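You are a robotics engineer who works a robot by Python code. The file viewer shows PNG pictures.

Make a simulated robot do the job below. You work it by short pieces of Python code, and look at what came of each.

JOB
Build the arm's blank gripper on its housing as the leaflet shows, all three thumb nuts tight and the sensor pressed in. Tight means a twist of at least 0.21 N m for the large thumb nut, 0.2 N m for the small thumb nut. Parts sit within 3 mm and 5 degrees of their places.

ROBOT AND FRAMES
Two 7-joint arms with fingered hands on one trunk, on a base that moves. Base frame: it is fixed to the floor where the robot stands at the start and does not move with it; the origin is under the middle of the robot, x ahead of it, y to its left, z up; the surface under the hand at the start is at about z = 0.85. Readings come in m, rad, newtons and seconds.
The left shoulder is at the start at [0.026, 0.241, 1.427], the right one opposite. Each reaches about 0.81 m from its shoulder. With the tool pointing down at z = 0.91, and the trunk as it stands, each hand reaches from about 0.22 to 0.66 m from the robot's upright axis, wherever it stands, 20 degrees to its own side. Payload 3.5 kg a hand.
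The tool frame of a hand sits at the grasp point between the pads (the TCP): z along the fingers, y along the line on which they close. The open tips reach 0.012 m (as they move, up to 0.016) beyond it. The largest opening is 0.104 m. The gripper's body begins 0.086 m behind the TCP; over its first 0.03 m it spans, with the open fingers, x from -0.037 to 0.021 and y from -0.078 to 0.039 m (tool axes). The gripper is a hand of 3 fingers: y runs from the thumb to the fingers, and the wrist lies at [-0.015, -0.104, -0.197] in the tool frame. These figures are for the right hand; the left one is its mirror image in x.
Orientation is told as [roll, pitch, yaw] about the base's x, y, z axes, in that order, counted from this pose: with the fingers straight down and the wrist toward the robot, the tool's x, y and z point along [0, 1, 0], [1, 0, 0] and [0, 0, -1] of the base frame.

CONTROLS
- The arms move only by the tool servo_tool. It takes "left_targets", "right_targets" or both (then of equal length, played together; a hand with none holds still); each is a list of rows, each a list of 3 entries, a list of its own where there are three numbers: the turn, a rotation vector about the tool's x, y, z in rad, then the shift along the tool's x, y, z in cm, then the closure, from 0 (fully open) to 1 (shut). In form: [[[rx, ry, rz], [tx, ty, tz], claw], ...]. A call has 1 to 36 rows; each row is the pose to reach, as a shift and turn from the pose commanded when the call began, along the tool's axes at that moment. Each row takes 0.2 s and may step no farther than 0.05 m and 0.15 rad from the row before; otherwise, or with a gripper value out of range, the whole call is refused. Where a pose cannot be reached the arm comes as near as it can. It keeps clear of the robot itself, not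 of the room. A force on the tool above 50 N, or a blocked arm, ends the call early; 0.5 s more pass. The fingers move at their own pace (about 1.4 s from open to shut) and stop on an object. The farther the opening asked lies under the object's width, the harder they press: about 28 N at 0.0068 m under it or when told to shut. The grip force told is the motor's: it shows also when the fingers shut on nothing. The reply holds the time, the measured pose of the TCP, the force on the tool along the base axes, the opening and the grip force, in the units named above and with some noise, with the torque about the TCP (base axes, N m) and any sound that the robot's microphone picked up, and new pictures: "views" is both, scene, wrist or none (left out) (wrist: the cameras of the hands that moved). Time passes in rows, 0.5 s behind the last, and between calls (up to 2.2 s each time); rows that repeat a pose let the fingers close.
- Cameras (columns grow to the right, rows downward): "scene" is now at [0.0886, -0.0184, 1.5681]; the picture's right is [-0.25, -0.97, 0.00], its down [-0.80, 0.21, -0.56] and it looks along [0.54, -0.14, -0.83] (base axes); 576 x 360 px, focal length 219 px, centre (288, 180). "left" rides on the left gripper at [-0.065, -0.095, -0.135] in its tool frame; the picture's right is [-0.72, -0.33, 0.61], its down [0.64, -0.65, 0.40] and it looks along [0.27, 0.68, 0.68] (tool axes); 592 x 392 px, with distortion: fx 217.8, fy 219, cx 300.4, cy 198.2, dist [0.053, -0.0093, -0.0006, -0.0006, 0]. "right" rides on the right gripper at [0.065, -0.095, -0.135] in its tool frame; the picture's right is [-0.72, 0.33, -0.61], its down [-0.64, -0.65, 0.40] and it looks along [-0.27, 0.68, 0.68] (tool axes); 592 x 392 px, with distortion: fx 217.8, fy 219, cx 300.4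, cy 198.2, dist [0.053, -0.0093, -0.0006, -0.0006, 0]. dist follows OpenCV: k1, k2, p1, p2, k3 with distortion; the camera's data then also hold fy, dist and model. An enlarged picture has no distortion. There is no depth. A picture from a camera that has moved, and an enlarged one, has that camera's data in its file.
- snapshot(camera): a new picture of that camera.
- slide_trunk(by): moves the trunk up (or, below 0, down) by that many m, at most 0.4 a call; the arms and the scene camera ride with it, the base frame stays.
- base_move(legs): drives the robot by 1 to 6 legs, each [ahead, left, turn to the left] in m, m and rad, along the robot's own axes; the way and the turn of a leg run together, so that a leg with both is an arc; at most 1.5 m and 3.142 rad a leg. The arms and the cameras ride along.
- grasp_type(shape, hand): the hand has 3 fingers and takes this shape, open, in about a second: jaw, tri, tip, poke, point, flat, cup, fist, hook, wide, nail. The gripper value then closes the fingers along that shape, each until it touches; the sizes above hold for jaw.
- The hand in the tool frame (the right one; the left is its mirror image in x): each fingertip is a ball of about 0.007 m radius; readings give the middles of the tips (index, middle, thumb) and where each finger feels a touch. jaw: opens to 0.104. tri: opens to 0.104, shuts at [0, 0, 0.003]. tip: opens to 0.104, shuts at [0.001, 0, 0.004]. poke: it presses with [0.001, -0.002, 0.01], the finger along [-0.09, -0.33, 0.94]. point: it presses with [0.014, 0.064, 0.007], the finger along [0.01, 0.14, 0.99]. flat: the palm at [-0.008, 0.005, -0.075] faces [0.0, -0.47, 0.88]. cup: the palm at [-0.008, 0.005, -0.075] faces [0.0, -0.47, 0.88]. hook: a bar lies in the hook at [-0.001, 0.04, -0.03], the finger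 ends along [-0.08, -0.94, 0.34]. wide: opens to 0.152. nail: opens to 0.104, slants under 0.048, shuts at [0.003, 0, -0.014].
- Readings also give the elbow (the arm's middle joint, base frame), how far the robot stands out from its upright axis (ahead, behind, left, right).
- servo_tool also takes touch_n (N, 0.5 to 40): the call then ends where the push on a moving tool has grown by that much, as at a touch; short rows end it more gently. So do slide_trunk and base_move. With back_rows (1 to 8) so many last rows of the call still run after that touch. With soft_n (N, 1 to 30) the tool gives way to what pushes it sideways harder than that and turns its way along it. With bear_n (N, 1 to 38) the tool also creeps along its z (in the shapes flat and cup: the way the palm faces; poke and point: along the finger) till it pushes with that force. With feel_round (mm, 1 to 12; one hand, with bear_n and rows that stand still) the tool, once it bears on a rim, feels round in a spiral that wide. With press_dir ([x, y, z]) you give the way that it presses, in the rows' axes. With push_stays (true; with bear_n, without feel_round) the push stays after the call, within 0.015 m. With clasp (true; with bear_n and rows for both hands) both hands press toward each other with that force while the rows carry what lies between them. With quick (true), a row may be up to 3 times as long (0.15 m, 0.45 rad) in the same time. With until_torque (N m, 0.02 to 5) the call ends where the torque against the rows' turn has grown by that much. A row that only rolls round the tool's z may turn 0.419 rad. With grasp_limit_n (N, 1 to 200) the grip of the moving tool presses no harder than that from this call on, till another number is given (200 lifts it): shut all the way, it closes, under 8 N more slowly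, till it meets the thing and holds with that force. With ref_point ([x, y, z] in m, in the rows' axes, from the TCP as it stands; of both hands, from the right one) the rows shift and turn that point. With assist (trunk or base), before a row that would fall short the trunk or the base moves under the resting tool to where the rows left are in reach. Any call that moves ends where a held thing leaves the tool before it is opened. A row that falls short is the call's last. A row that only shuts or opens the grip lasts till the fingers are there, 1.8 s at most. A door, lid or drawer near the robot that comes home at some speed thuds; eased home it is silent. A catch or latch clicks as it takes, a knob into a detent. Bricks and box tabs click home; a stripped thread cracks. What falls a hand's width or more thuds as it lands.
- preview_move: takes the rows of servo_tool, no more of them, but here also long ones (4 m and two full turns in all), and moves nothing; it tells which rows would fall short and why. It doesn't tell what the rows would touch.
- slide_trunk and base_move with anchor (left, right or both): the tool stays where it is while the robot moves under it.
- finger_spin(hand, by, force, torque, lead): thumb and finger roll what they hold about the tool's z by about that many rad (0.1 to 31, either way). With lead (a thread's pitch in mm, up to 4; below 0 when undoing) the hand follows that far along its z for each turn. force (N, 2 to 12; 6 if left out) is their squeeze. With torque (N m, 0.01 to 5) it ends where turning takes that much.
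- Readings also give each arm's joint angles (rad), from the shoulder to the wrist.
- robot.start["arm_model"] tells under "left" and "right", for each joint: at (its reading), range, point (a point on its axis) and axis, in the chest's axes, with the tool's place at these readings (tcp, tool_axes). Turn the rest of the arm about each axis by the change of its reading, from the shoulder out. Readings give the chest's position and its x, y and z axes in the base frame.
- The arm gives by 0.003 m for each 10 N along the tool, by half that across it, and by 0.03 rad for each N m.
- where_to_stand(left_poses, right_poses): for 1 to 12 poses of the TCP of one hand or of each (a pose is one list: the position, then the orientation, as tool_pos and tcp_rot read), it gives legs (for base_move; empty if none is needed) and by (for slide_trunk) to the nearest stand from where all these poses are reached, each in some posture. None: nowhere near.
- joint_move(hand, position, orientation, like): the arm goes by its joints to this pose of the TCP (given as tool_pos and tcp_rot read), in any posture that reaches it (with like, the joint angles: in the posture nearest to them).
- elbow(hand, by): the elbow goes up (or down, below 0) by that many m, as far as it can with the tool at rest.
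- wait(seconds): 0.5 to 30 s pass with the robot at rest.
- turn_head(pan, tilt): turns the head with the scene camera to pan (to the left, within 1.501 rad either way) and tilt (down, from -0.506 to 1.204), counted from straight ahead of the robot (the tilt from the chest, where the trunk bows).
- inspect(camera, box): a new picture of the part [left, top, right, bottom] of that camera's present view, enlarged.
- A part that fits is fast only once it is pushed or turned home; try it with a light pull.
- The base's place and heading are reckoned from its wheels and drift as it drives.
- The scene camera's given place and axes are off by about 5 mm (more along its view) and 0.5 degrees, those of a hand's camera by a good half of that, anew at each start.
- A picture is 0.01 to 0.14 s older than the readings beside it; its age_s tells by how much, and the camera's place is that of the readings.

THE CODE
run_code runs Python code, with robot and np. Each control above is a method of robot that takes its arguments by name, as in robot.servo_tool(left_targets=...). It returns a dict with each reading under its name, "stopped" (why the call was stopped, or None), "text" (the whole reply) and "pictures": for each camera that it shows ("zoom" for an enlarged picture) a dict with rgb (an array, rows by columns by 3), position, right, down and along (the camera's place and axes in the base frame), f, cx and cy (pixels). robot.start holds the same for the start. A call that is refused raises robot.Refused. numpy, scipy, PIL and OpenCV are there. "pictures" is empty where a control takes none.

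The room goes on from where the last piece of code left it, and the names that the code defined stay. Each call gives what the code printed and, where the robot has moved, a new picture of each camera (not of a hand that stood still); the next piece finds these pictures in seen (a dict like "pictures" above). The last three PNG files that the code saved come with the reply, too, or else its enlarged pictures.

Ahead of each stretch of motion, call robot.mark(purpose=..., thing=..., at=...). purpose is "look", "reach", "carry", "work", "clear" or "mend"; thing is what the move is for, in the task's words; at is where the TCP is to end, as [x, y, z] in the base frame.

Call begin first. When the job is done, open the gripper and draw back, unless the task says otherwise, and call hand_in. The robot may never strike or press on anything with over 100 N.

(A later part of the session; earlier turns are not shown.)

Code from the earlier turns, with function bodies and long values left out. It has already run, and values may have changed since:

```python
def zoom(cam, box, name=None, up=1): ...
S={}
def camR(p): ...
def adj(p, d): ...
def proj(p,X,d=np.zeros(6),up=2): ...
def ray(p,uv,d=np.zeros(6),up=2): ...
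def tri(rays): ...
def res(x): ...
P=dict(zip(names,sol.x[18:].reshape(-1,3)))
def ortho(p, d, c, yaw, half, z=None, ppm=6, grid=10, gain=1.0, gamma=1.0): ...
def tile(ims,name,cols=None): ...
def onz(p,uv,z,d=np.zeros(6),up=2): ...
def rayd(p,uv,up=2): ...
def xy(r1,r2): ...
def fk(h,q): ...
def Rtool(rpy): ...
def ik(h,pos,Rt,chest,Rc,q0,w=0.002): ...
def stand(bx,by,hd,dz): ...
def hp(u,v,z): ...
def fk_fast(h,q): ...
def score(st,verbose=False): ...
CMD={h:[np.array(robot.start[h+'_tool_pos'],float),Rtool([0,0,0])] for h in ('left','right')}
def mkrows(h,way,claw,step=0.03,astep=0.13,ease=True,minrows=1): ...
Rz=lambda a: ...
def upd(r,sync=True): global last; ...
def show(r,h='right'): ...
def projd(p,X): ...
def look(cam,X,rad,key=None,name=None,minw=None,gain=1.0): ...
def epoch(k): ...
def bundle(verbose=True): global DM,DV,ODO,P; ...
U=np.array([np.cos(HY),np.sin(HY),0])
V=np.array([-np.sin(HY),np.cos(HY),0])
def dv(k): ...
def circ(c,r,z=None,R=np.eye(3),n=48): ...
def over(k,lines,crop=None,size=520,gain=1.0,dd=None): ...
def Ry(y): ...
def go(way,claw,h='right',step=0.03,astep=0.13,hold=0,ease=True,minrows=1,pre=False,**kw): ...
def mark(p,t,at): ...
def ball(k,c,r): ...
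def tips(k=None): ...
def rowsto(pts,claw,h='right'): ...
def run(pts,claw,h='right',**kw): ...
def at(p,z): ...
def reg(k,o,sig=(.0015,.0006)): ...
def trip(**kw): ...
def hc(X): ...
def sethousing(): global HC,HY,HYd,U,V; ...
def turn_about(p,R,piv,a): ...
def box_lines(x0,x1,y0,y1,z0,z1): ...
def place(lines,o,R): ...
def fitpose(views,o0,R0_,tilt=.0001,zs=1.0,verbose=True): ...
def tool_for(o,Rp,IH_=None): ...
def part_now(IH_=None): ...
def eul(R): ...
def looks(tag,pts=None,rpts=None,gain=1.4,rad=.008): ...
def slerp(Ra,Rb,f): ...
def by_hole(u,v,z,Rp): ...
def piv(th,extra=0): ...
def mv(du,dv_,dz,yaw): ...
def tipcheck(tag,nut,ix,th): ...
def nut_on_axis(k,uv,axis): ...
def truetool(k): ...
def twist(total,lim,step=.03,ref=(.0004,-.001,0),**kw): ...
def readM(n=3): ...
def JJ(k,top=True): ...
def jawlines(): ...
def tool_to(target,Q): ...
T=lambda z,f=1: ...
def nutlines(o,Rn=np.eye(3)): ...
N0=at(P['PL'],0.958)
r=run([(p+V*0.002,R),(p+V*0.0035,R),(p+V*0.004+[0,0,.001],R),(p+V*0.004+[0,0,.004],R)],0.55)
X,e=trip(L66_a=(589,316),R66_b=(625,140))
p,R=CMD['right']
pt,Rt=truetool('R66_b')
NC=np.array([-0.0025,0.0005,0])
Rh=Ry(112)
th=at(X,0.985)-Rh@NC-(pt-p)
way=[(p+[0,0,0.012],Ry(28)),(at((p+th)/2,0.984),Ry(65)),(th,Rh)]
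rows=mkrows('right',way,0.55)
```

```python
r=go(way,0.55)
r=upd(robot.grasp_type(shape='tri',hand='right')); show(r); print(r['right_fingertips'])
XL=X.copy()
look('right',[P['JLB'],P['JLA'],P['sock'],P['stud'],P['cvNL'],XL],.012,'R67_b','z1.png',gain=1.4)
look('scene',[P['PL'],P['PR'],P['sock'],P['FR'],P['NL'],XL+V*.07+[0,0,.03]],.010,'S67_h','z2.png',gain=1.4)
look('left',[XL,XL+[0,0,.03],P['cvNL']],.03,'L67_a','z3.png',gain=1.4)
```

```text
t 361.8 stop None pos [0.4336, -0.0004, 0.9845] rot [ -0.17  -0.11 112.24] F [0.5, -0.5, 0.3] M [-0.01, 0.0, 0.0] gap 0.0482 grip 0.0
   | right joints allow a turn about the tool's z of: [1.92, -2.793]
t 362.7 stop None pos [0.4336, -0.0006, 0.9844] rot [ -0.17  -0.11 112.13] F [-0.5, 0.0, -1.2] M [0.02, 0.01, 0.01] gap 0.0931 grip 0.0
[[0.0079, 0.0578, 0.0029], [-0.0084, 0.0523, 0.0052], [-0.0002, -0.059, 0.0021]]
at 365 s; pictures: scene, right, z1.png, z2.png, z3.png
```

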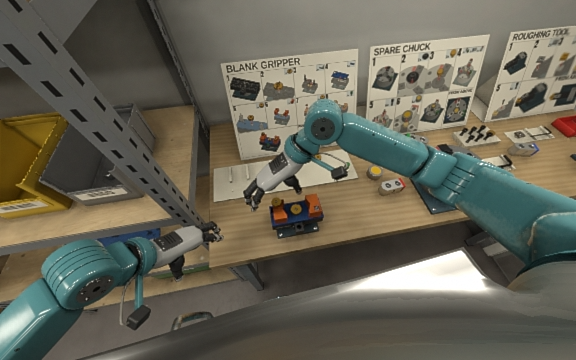

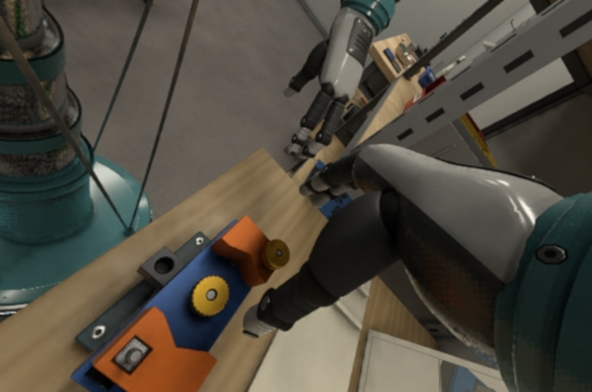

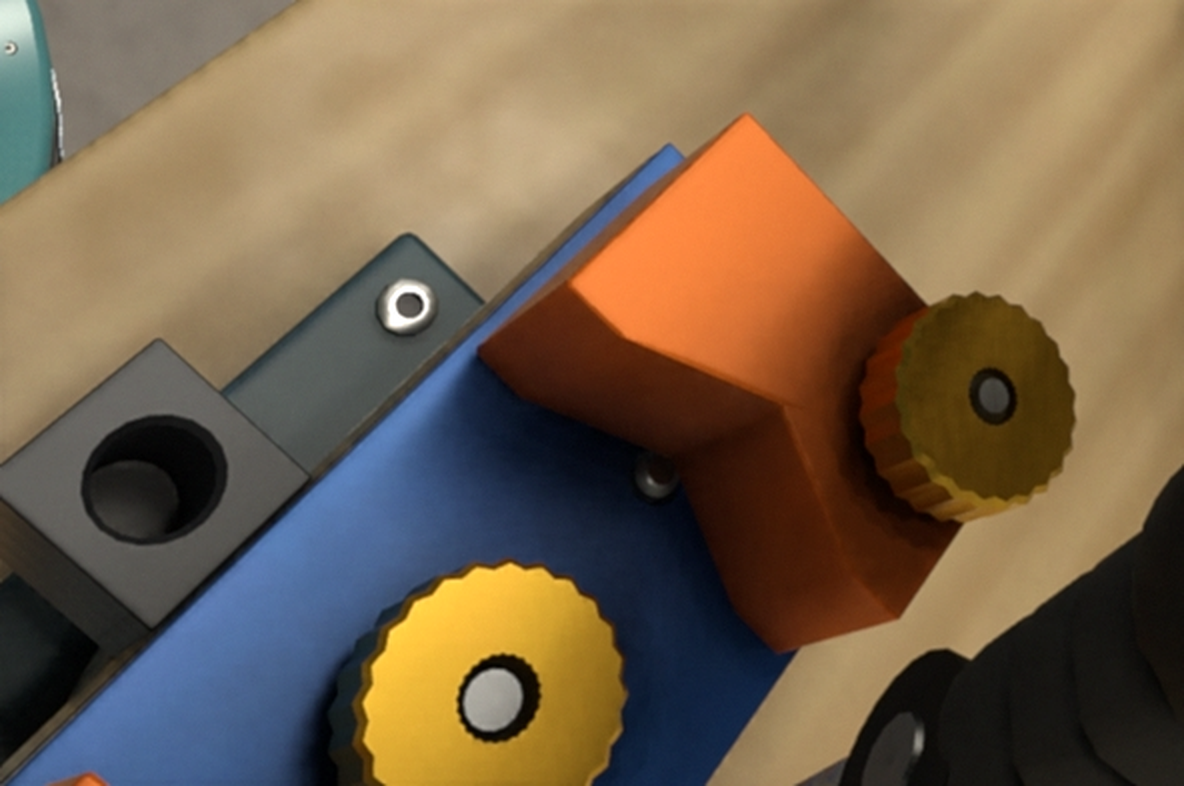

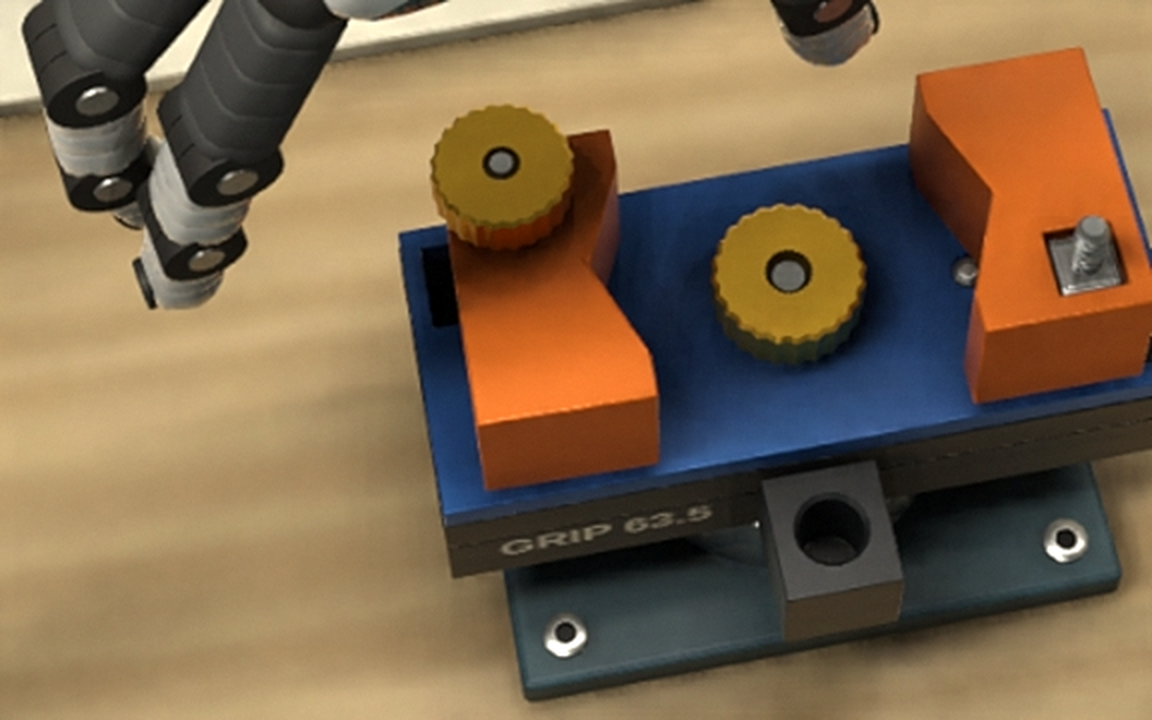

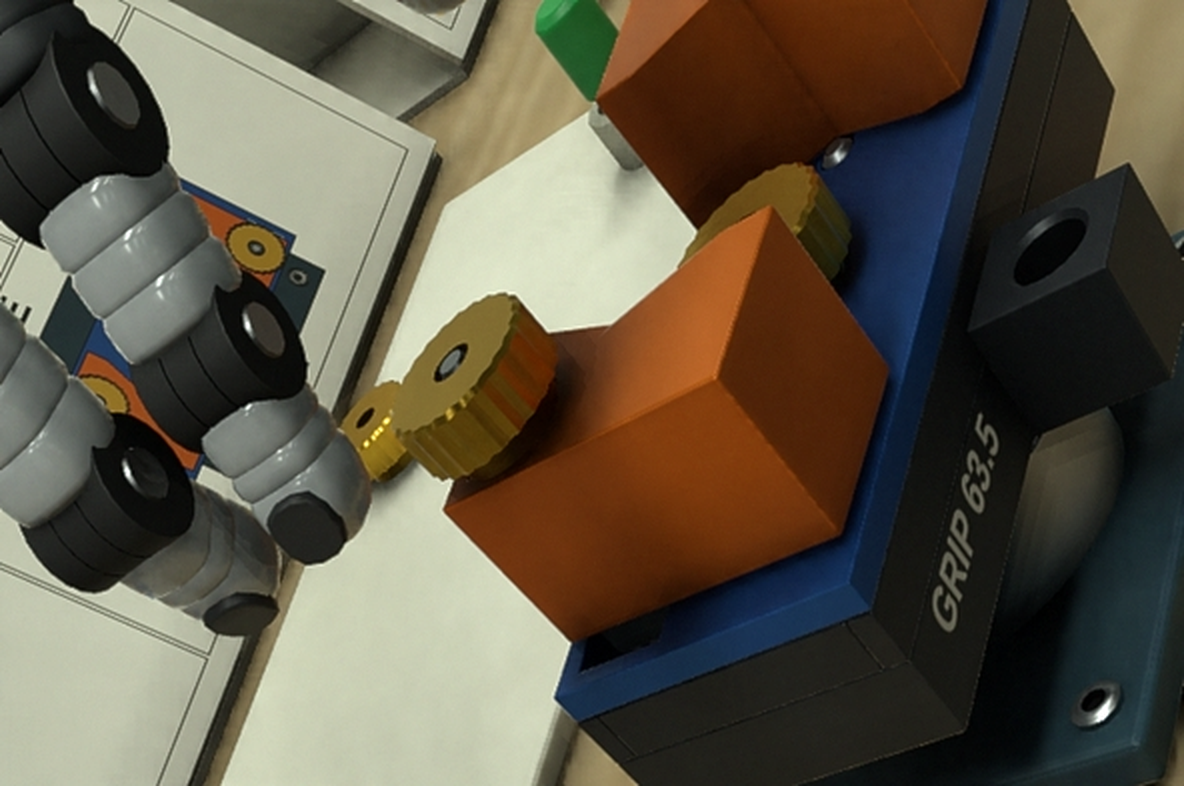

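```python
reg('S67_h',dict(scrR=(1066,540),scrL=(565,635),stud=(789,276),sock=(832,529),cvFL=(398,234),cvNL=(443,513)))
reg('L67_a',dict(pinR=(839,152),sock=(1050,246),cvNL=(851,582),cvFL=(554,694),scrL=(1096,704)))
reg('R67_b',dict(scrL=(407,307),sock=(155,480),stud=(494,700),cvNL=(669,143),pinL=(657,477)),sig=(.003,.002))
X,e=trip(L67_a=(452,362),S67_h=(501,161),R67_b=(993,396)); print('nut',hc(X),e)
print('PR',hc(onz(S['S67_h'],(1093,228),0.9583,dv('S67_h'))))
p,R=CMD['right']; pt,Rt=truetool('R67_b'); print('true-reading',(pt-p)*1000)
NC=np.array([-0.0002,0.0005,0]); Rg=Ry(112)
tg=at(X,0.9590)-Rg@NC-(pt-p); print((tg-p)*1000)
zs=np.r_[np.linspace(p[2]-0.002,tg[2]+0.003,7),tg[2]+0.001,tg[2],tg[2]]
pts=[(at(p+(tg-p)*min(1,(i+1)/3),z),Rg) for i,z in enumerate(zs)]
r=run(pts,0.62,touch_n=3); print(r['right_fingertips'])
looks(68,[X,X-[0,0,.013],X+[0,0,.005]],gain=1.5,rad=.03)
```

```text
S67_h e [ 0.0002 -0.     -0.0003 -0.      0.0001  0.    ] res [0.3 1.8 0.5 0.2 0.4 4. ]
L67_a e [-0.     -0.0001 -0.0046 -0.      0.0004  0.0003] res [2.5 1.5 2.7 4.9 3.4]
R67_b e [ 0.0024  0.0048  0.0007  0.0007 -0.0018 -0.    ] res [0.9 0.6 2.3 0.4 3.6]
nut [ 16.62  49.71 958.64] [1.1, 1.9, 2.6]
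PR [-15.82 -50.09 958.3 ]
true-reading [-1.0506  1.7719  1.8063]
[  4.4867  -0.9557 -27.2063]
t 368.9 stop None pos [0.4392, -0.0017, 0.9565] rot [ -0.11  -0.17 112.13] F [0.5, 0.4, -0.1] M [-0.01, 0.0, -0.02] gap 0.0396 grip 0.1
   | right joints allow a turn about the tool's z of: [2.094, -2.793]
[[0.0077, 0.0265, 0.0041], [-0.0089, 0.0271, 0.0031], [-0.0004, -0.0286, 0.0033]]
at 369 s; pictures: scene, right, z1.png, z2.png, z3.png
```

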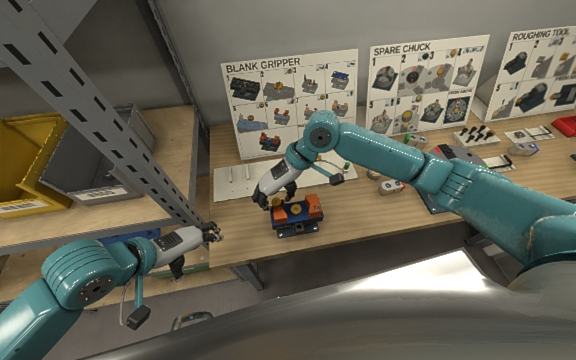

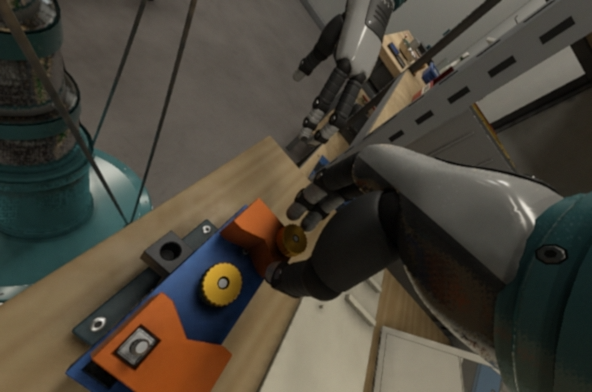

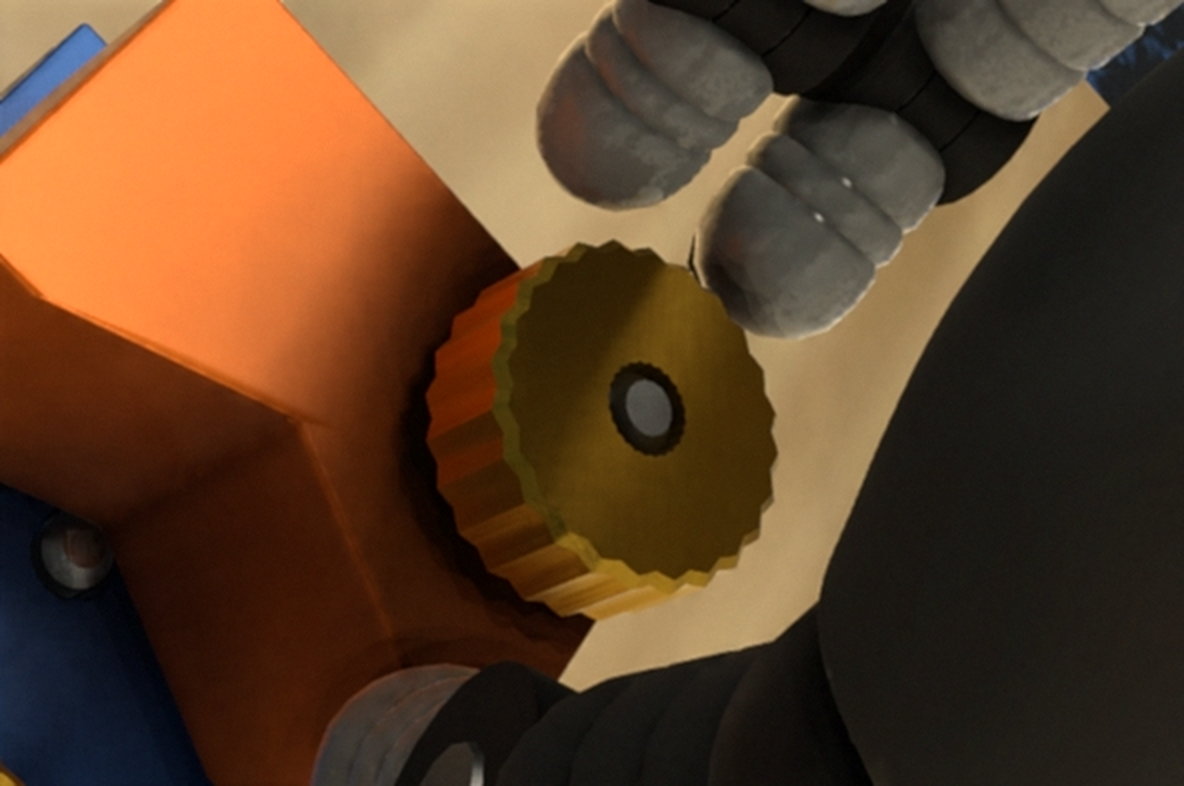

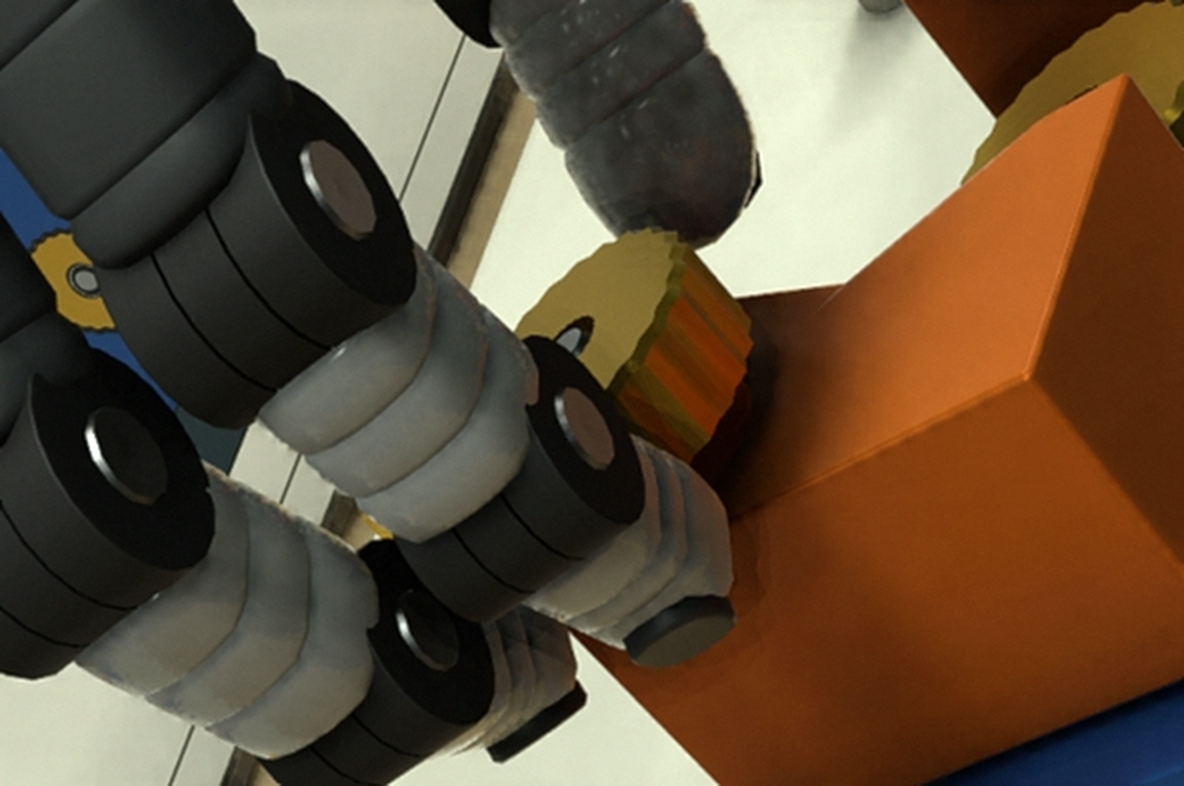

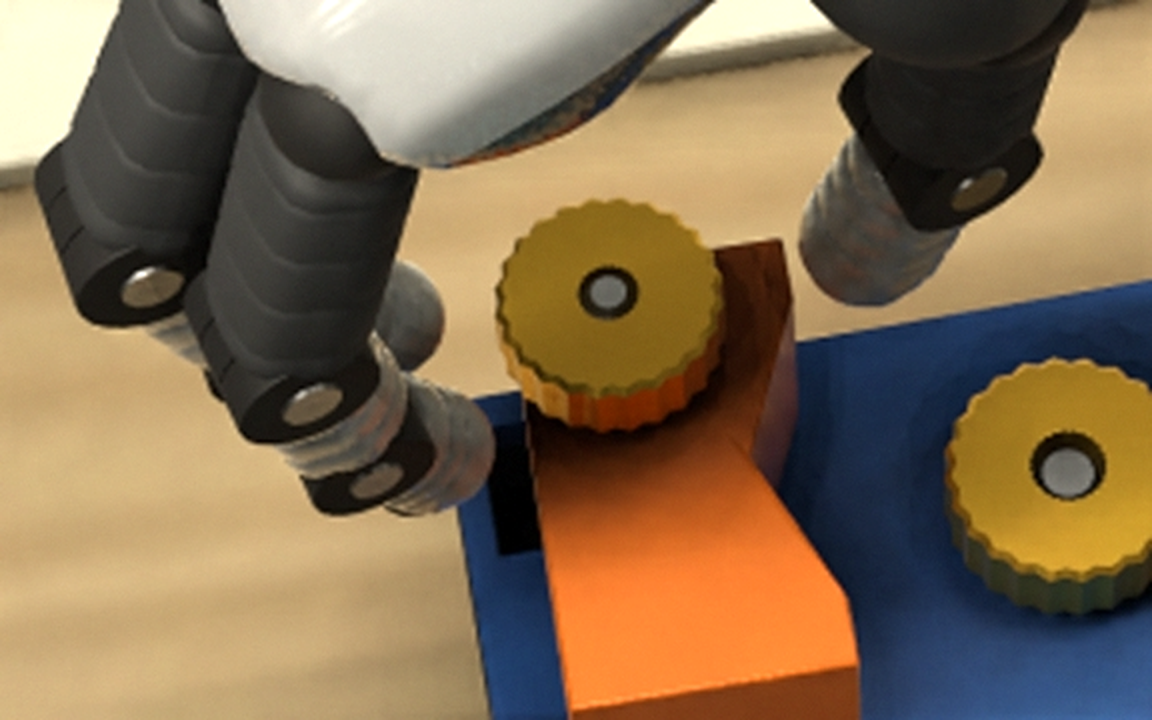

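```python
DV['S68']=dv('S67_h')
p,R=CMD['right']
n_=onz(S['S68_a'],(608,292),0.9584,dv('S68_a')); print(hc(n_))
for uv in [(388,315),(437,450),(862,243)]: print(np.round(R.T@(onz(S['S68_a'],uv,0.955,dv('S68_a'))-n_)*1000,1))
for z in (0.9555,0.9565,0.9575,0.9585): print(np.round(R.T@(onz(S['R68_a'],(648,408),z,DM[2])-p)*1000,2))
Y,e=trip(S68_a=(862,243),L68_a=(668,155)); print('thumb',np.round(R.T@(Y-n_)*1000,1),e)
```

```text
[ 16.87  49.57 958.4 ]
[-7.3 23.5  3.5]
[10.5 23.2  3.4]
[  1.9 -29.2   3.3]
[-1.89  3.65  1.01]
[-1.4   2.92  0.01]
[-0.91  2.2  -0.99]
[-0.41  1.47 -1.99]
thumb [  1.9 -29.4   4.1] [3.2, 4.2]
at 369 s; pictures: none, as the robot has not moved
```

```python
p,R=CMD['right']
q=p+R@np.array([-0.0015,0.0018,0])
r=run([(q,R)],0.68); 
p,R=CMD['right']
r=run([(p,R)]*2,1.0,grasp_limit_n=24); print(r['right_fingertips'])
if r['right_gripper_force']>15 and all(t is not None for t in r['right_touch']):
    p,R=CMD['right']
    r=run([(p+V*0.0011*i,R) for i in (1,2,3,4)]+[(p+V*0.0044,R)]*2,1.0,touch_n=12); print(r['right_fingertips'],r.get('right_mean force'))
looks(69,[X,X-[0,0,.013],X+[0,0,.005]],gain=1.5,rad=.03)
```

```text
t 369.6 stop None pos [0.4396, 0.0007, 0.9579] rot [ -0.17  -0.11 112.24] F [0.9, -0.7, 0.2] M [0.0, -0.02, 0.0] gap 0.0356 grip 6.1
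   | right joints allow a turn about the tool's z of: [2.094, -2.793]
t 370.5 stop None pos [0.4394, 0.0012, 0.958] rot [ -0.17  -0.11 112.24] F [-0.8, 1.1, 0.3] M [-0.05, -0.01, 0.02] gap 0.0276 grip 18.0
   | right_touch: [-, [-0.0032, 0.0108, 0.0042], -]
   | right joints allow a turn about the tool's z of: [2.094, -2.793]
[[0.0083, 0.024, 0.0037], [-0.0092, 0.0149, 0.0038], [0.0002, -0.0231, 0.003]]
at 371 s; pictures: scene, right, z1.png, z2.png, z3.png
```

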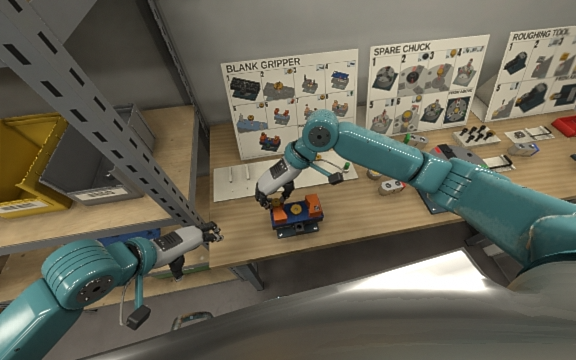

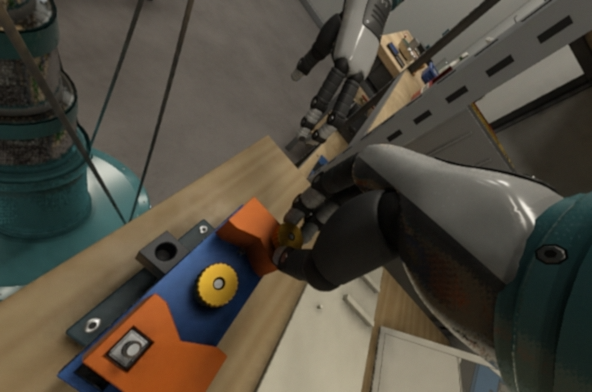

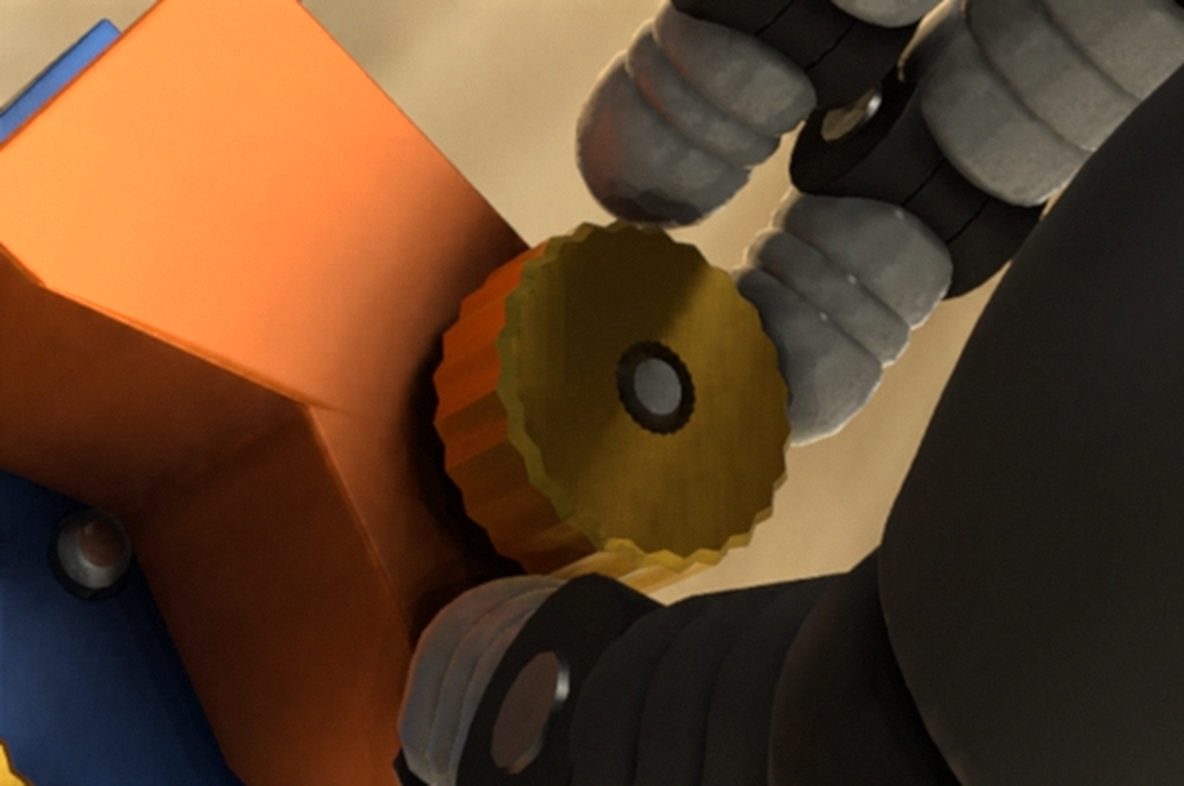

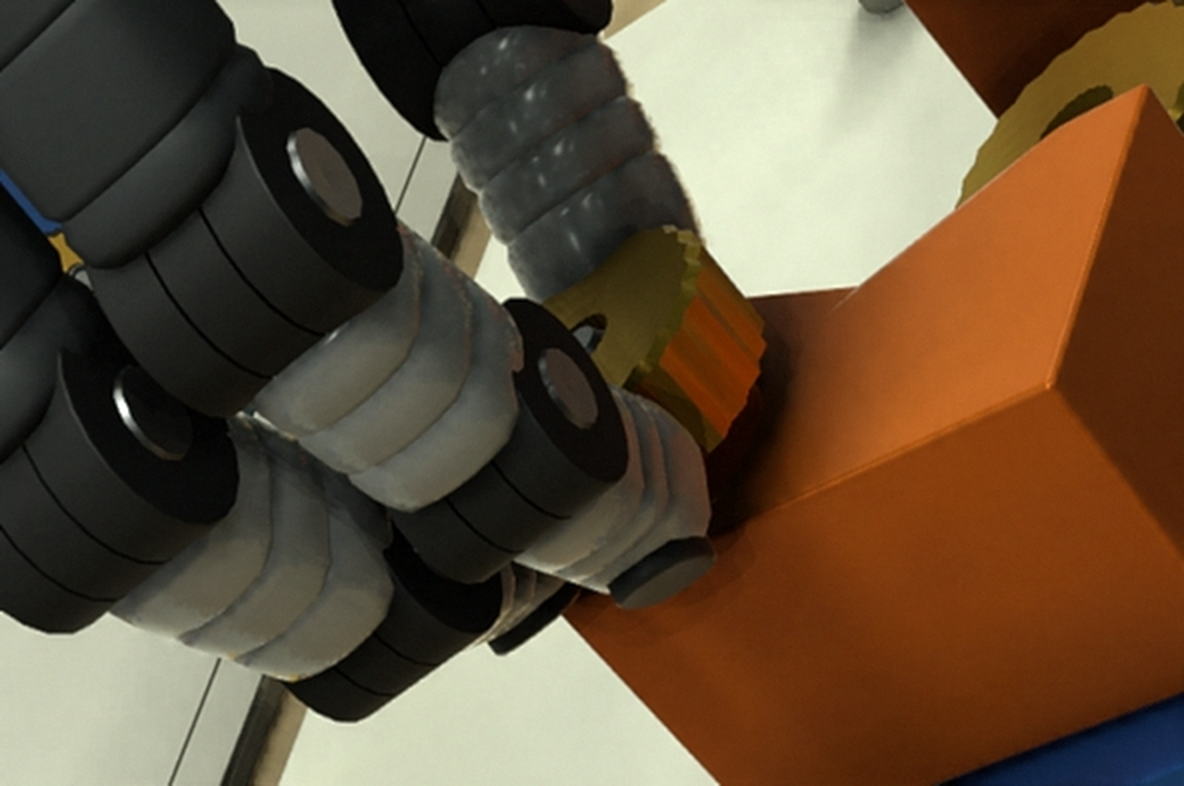

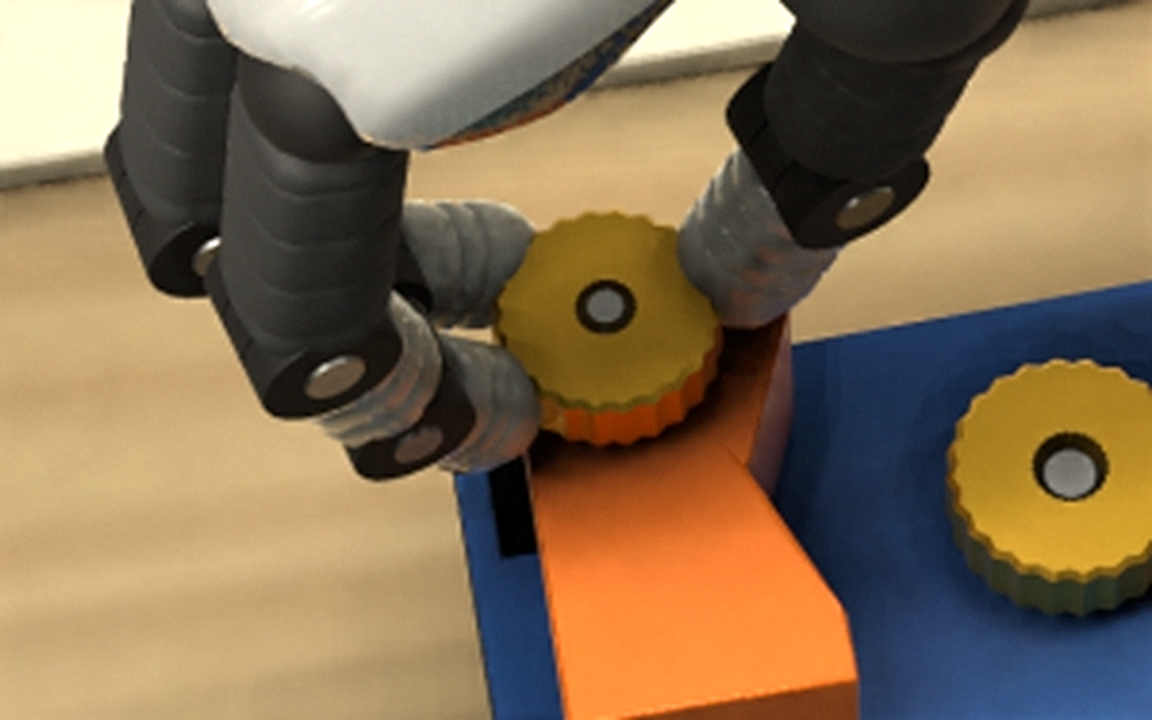

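```python
r=upd(robot.wait(seconds=.5)); show(r); print(r['right_fingertips'],r.get('right_mean force'))
looks(70,[X,X-[0,0,.013],X+[0,0,.005]],gain=1.5,rad=.03)
```

```text
t 371.7 stop None pos [0.44, 0.001, 0.9578] rot [ -0.11   0.29 112.01] F [1.3, 0.5, 0.4] M [0.02, -0.01, -0.03] gap 0.0206 grip 24.4
   | right_touch: [[0.0083, 0.0136, 0.0026], [-0.0062, 0.0087, 0.0027], [0.0007, -0.0097, 0.0023]]
[[0.0081, 0.0184, 0.0029], [-0.0094, 0.0132, 0.0035], [0.0007, -0.0153, 0.0017]] [2.1, 0.92, -0.08]
at 373 s; pictures: scene, right, z1.png, z2.png, z3.png
```

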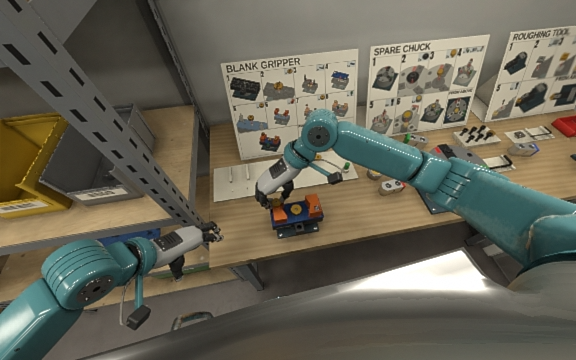

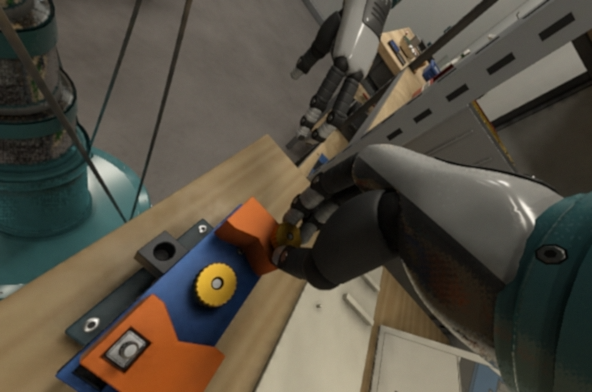

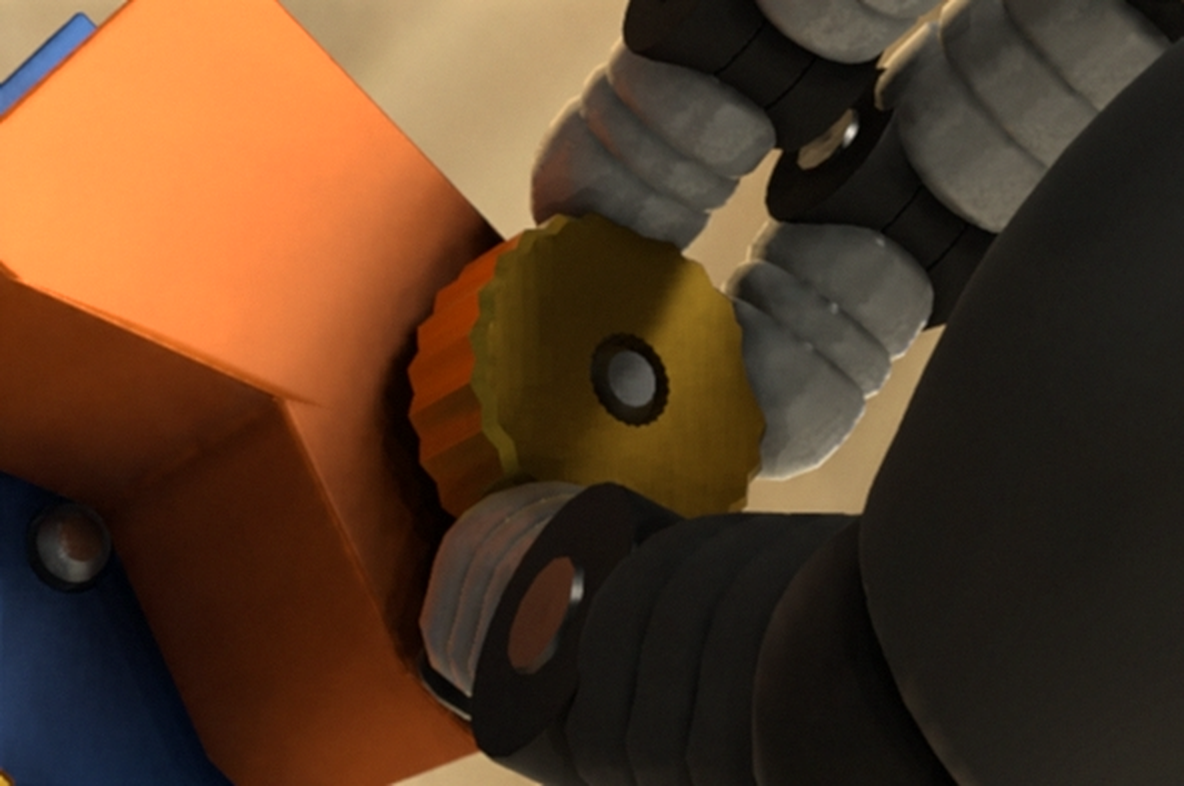

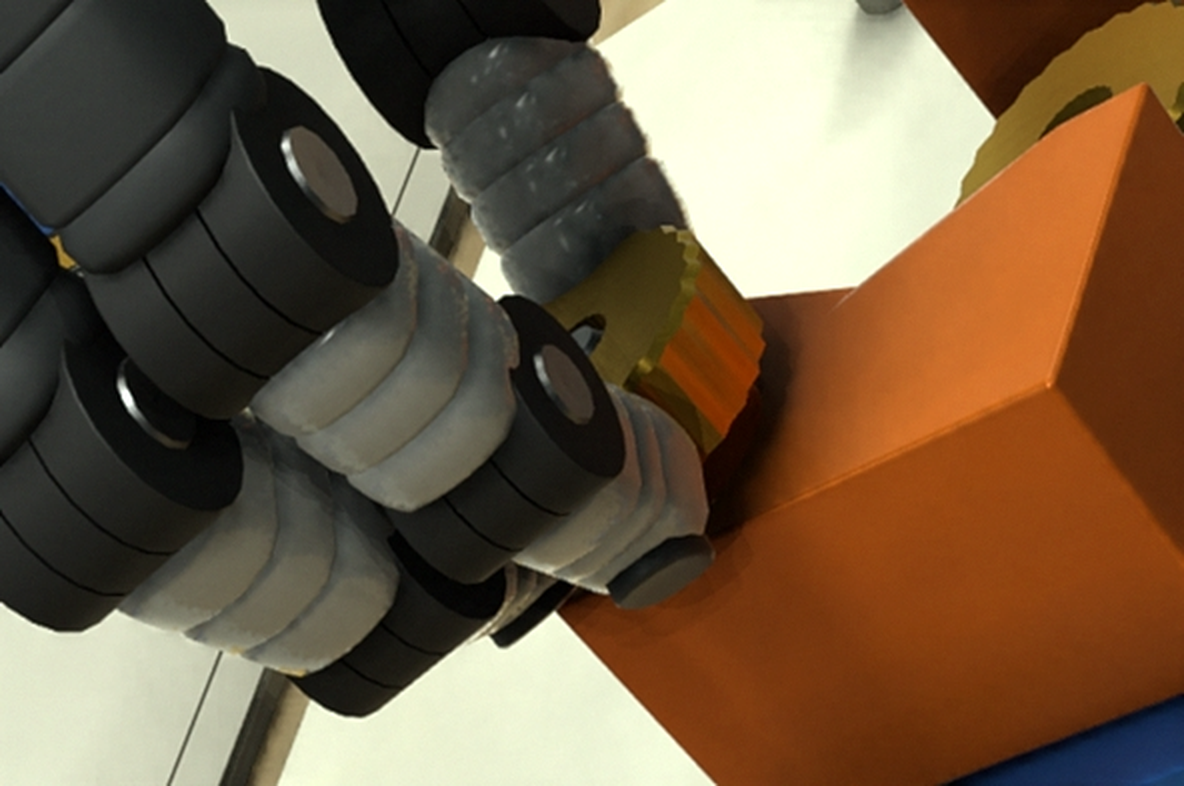

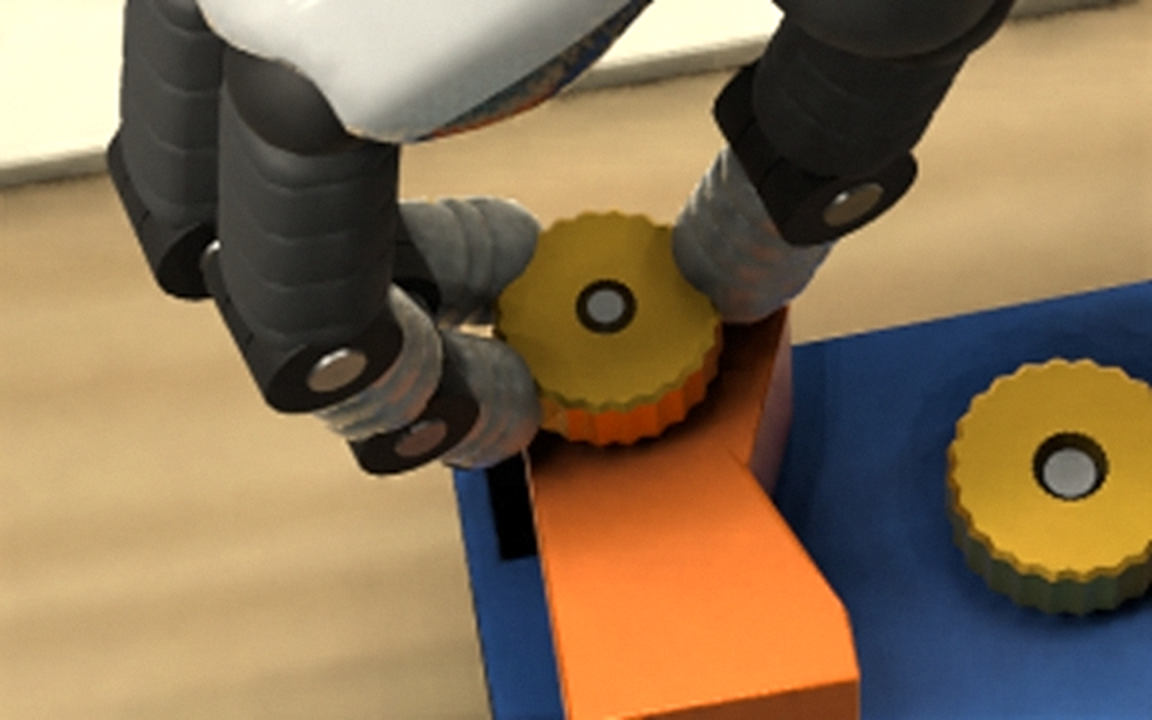

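```python
DV['S70']=dv('S67_h')
p,R=CMD['right']
n_=onz(S['S70_a'],(605,306),0.9584,dv('S70_a')); print(hc(n_))
for z in (0.9565,0.9575,0.9585): print(np.round(R.T@(onz(S['R70_a'],(631,379),z,DM[2])-p)*1000,2))
dvv=(53.8-hc(n_)[1])/1000
r=run([(p+V*dvv*i/4+U*0.0006*i/4,R) for i in (1,2,3,4,4,4)],1.0,touch_n=12); print(r['right_fingertips'],r.get('right_mean force'))
look('scene',[X,X-[0,0,.013],X+[0,0,.005]],.03,'S71_a','z1.png',gain=1.5)
mark('work','small thumb nut (left)',CMD['right'][0])
if r['stopped'] is None and r['right_finger_gap']>0.016:
    r=twist(0.45,0.22,ref=(0.002,0.0015,0)); readM(2)
looks(72,[X,X-[0,0,.013],X+[0,0,.005]],gain=1.5,rad=.03)
```

```text
[ 15.27  50.31 958.4 ]
[2.65 1.62 1.29]
[3.1  0.91 0.29]
[ 3.56  0.19 -0.71]
t 374.3 stop None pos [0.4404, 0.0026, 0.9575] rot [ -0.06   0.46 112.01] F [2.7, -3.6, 3.1] M [0.0, 0.03, -0.04] gap 0.0157 grip 23.9
   | right_touch: [[0.0083, 0.0136, 0.0034], [-0.0068, 0.0071, 0.0027], [0.0009, -0.0108, 0.0019]]
   | right joints allow a turn about the tool's z of: [2.094, -2.793]
[[0.0092, 0.0168, 0.0028], [-0.0105, 0.0096, 0.0026], [0.0007, -0.0153, 0.0017]] [2.61, -3.62, 3.14]
at 374 s; pictures: scene, z1.png, z2.png, z3.png
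```

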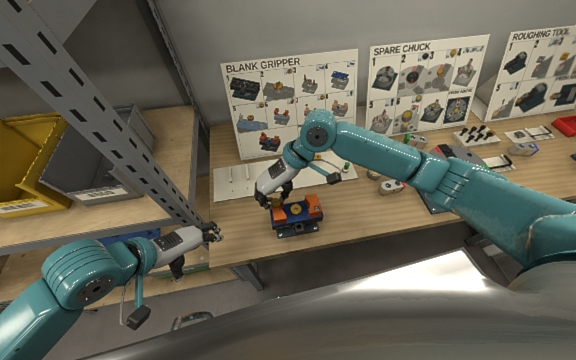

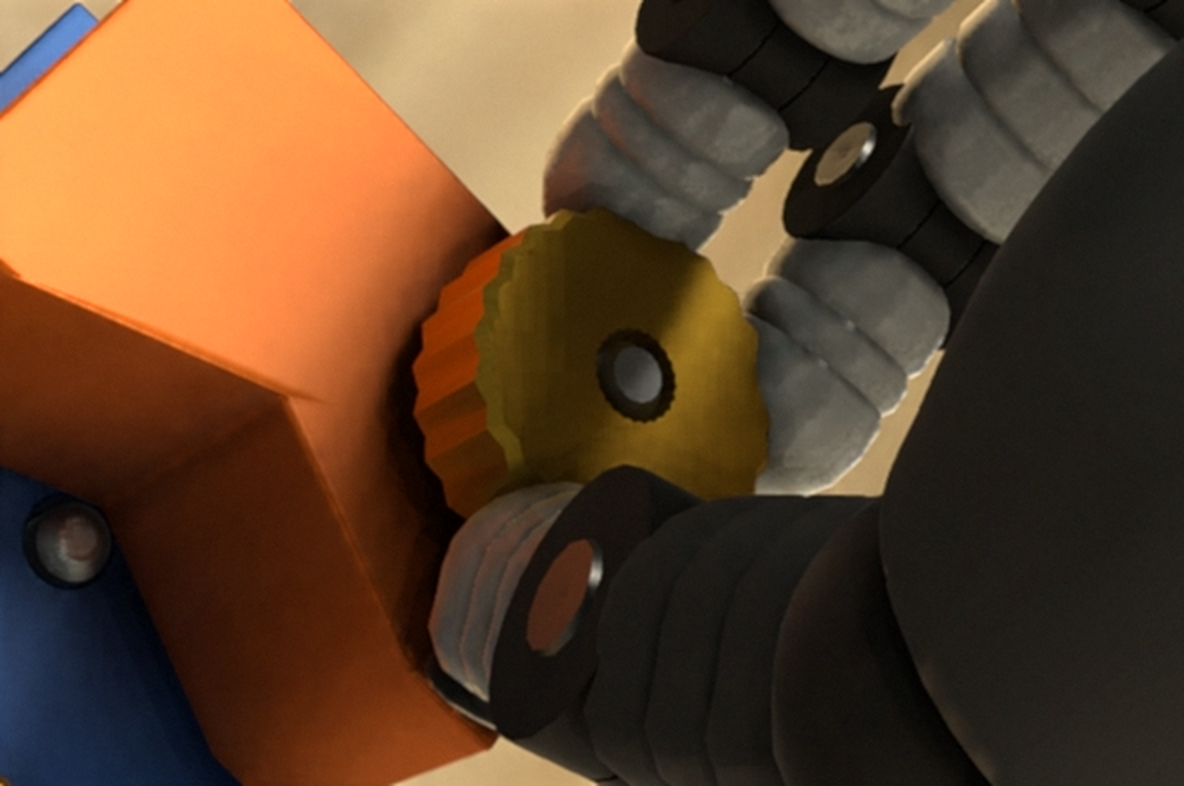

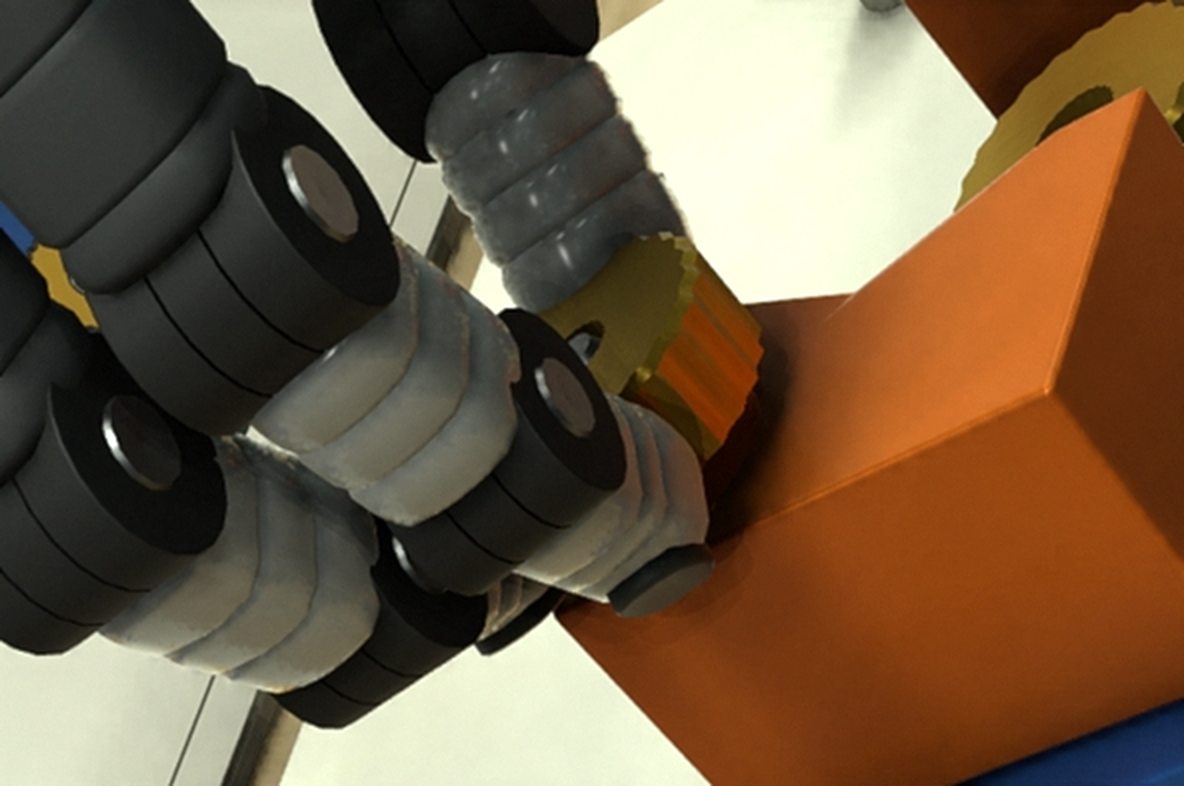

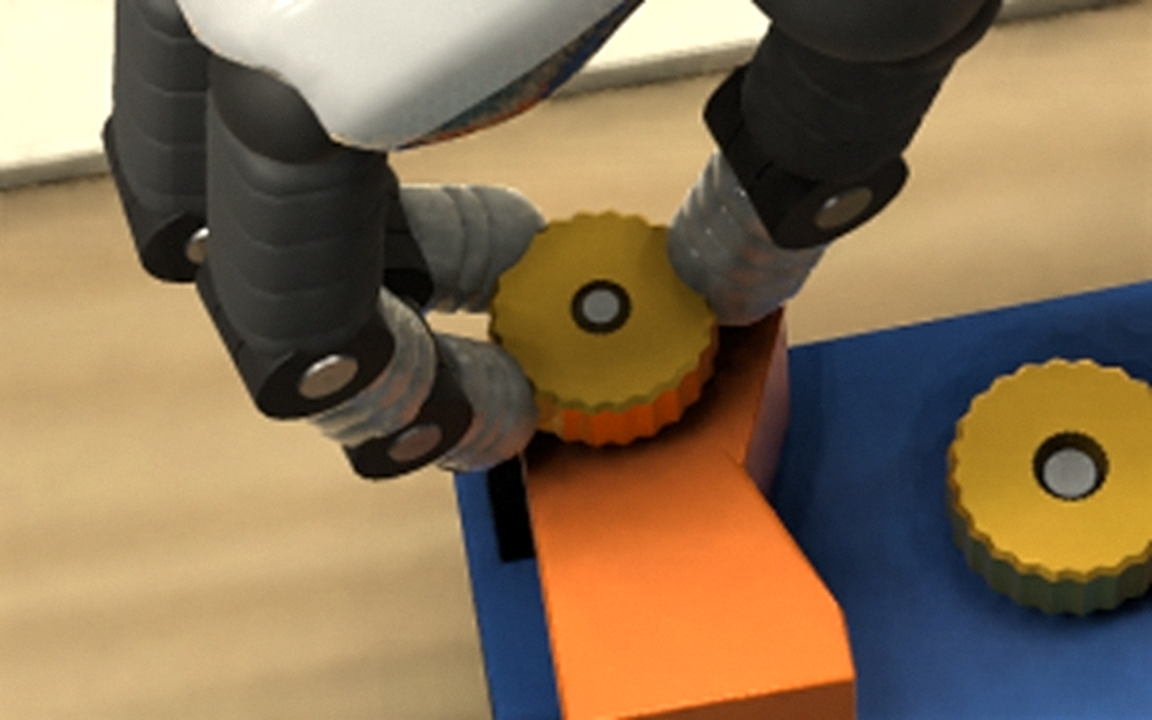

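```python
p,R=CMD['right']
mark('mend','small thumb nut (left)',p)
q=p+R@np.array([0.0030,-0.0022,0])+[0,0,0.0002]
r=run([(p,R)],0.70)
r=run([((p+q)/2,R),(q,R)],0.70); print(r['right_fingertips'])
looks(73,[X,X-[0,0,.013],X+[0,0,.005]],gain=1.5,rad=.03)
```

```text
t 376.4 stop None pos [0.4407, 0.0024, 0.9577] rot [  0.06   0.46 112.13] F [-0.7, 0.2, 0.1] M [0.0, 0.0, 0.0] gap 0.033 grip 0.1
   | right joints allow a turn about the tool's z of: [2.094, -2.793]
t 377.1 stop None pos [0.4372, 0.0012, 0.9564] rot [  0.06   0.46 112.13] F [0.1, -0.2, 0.1] M [-0.01, 0.0, 0.03] gap 0.0331 grip 0.2
   | right joints allow a turn about the tool's z of: [2.094, -2.793]
[[0.0093, 0.023, 0.0039], [-0.0092, 0.0222, 0.0037], [0.0003, -0.0243, 0.0029]]
at 377 s; pictures: scene, right, z1.png, z2.png, z3.png
```

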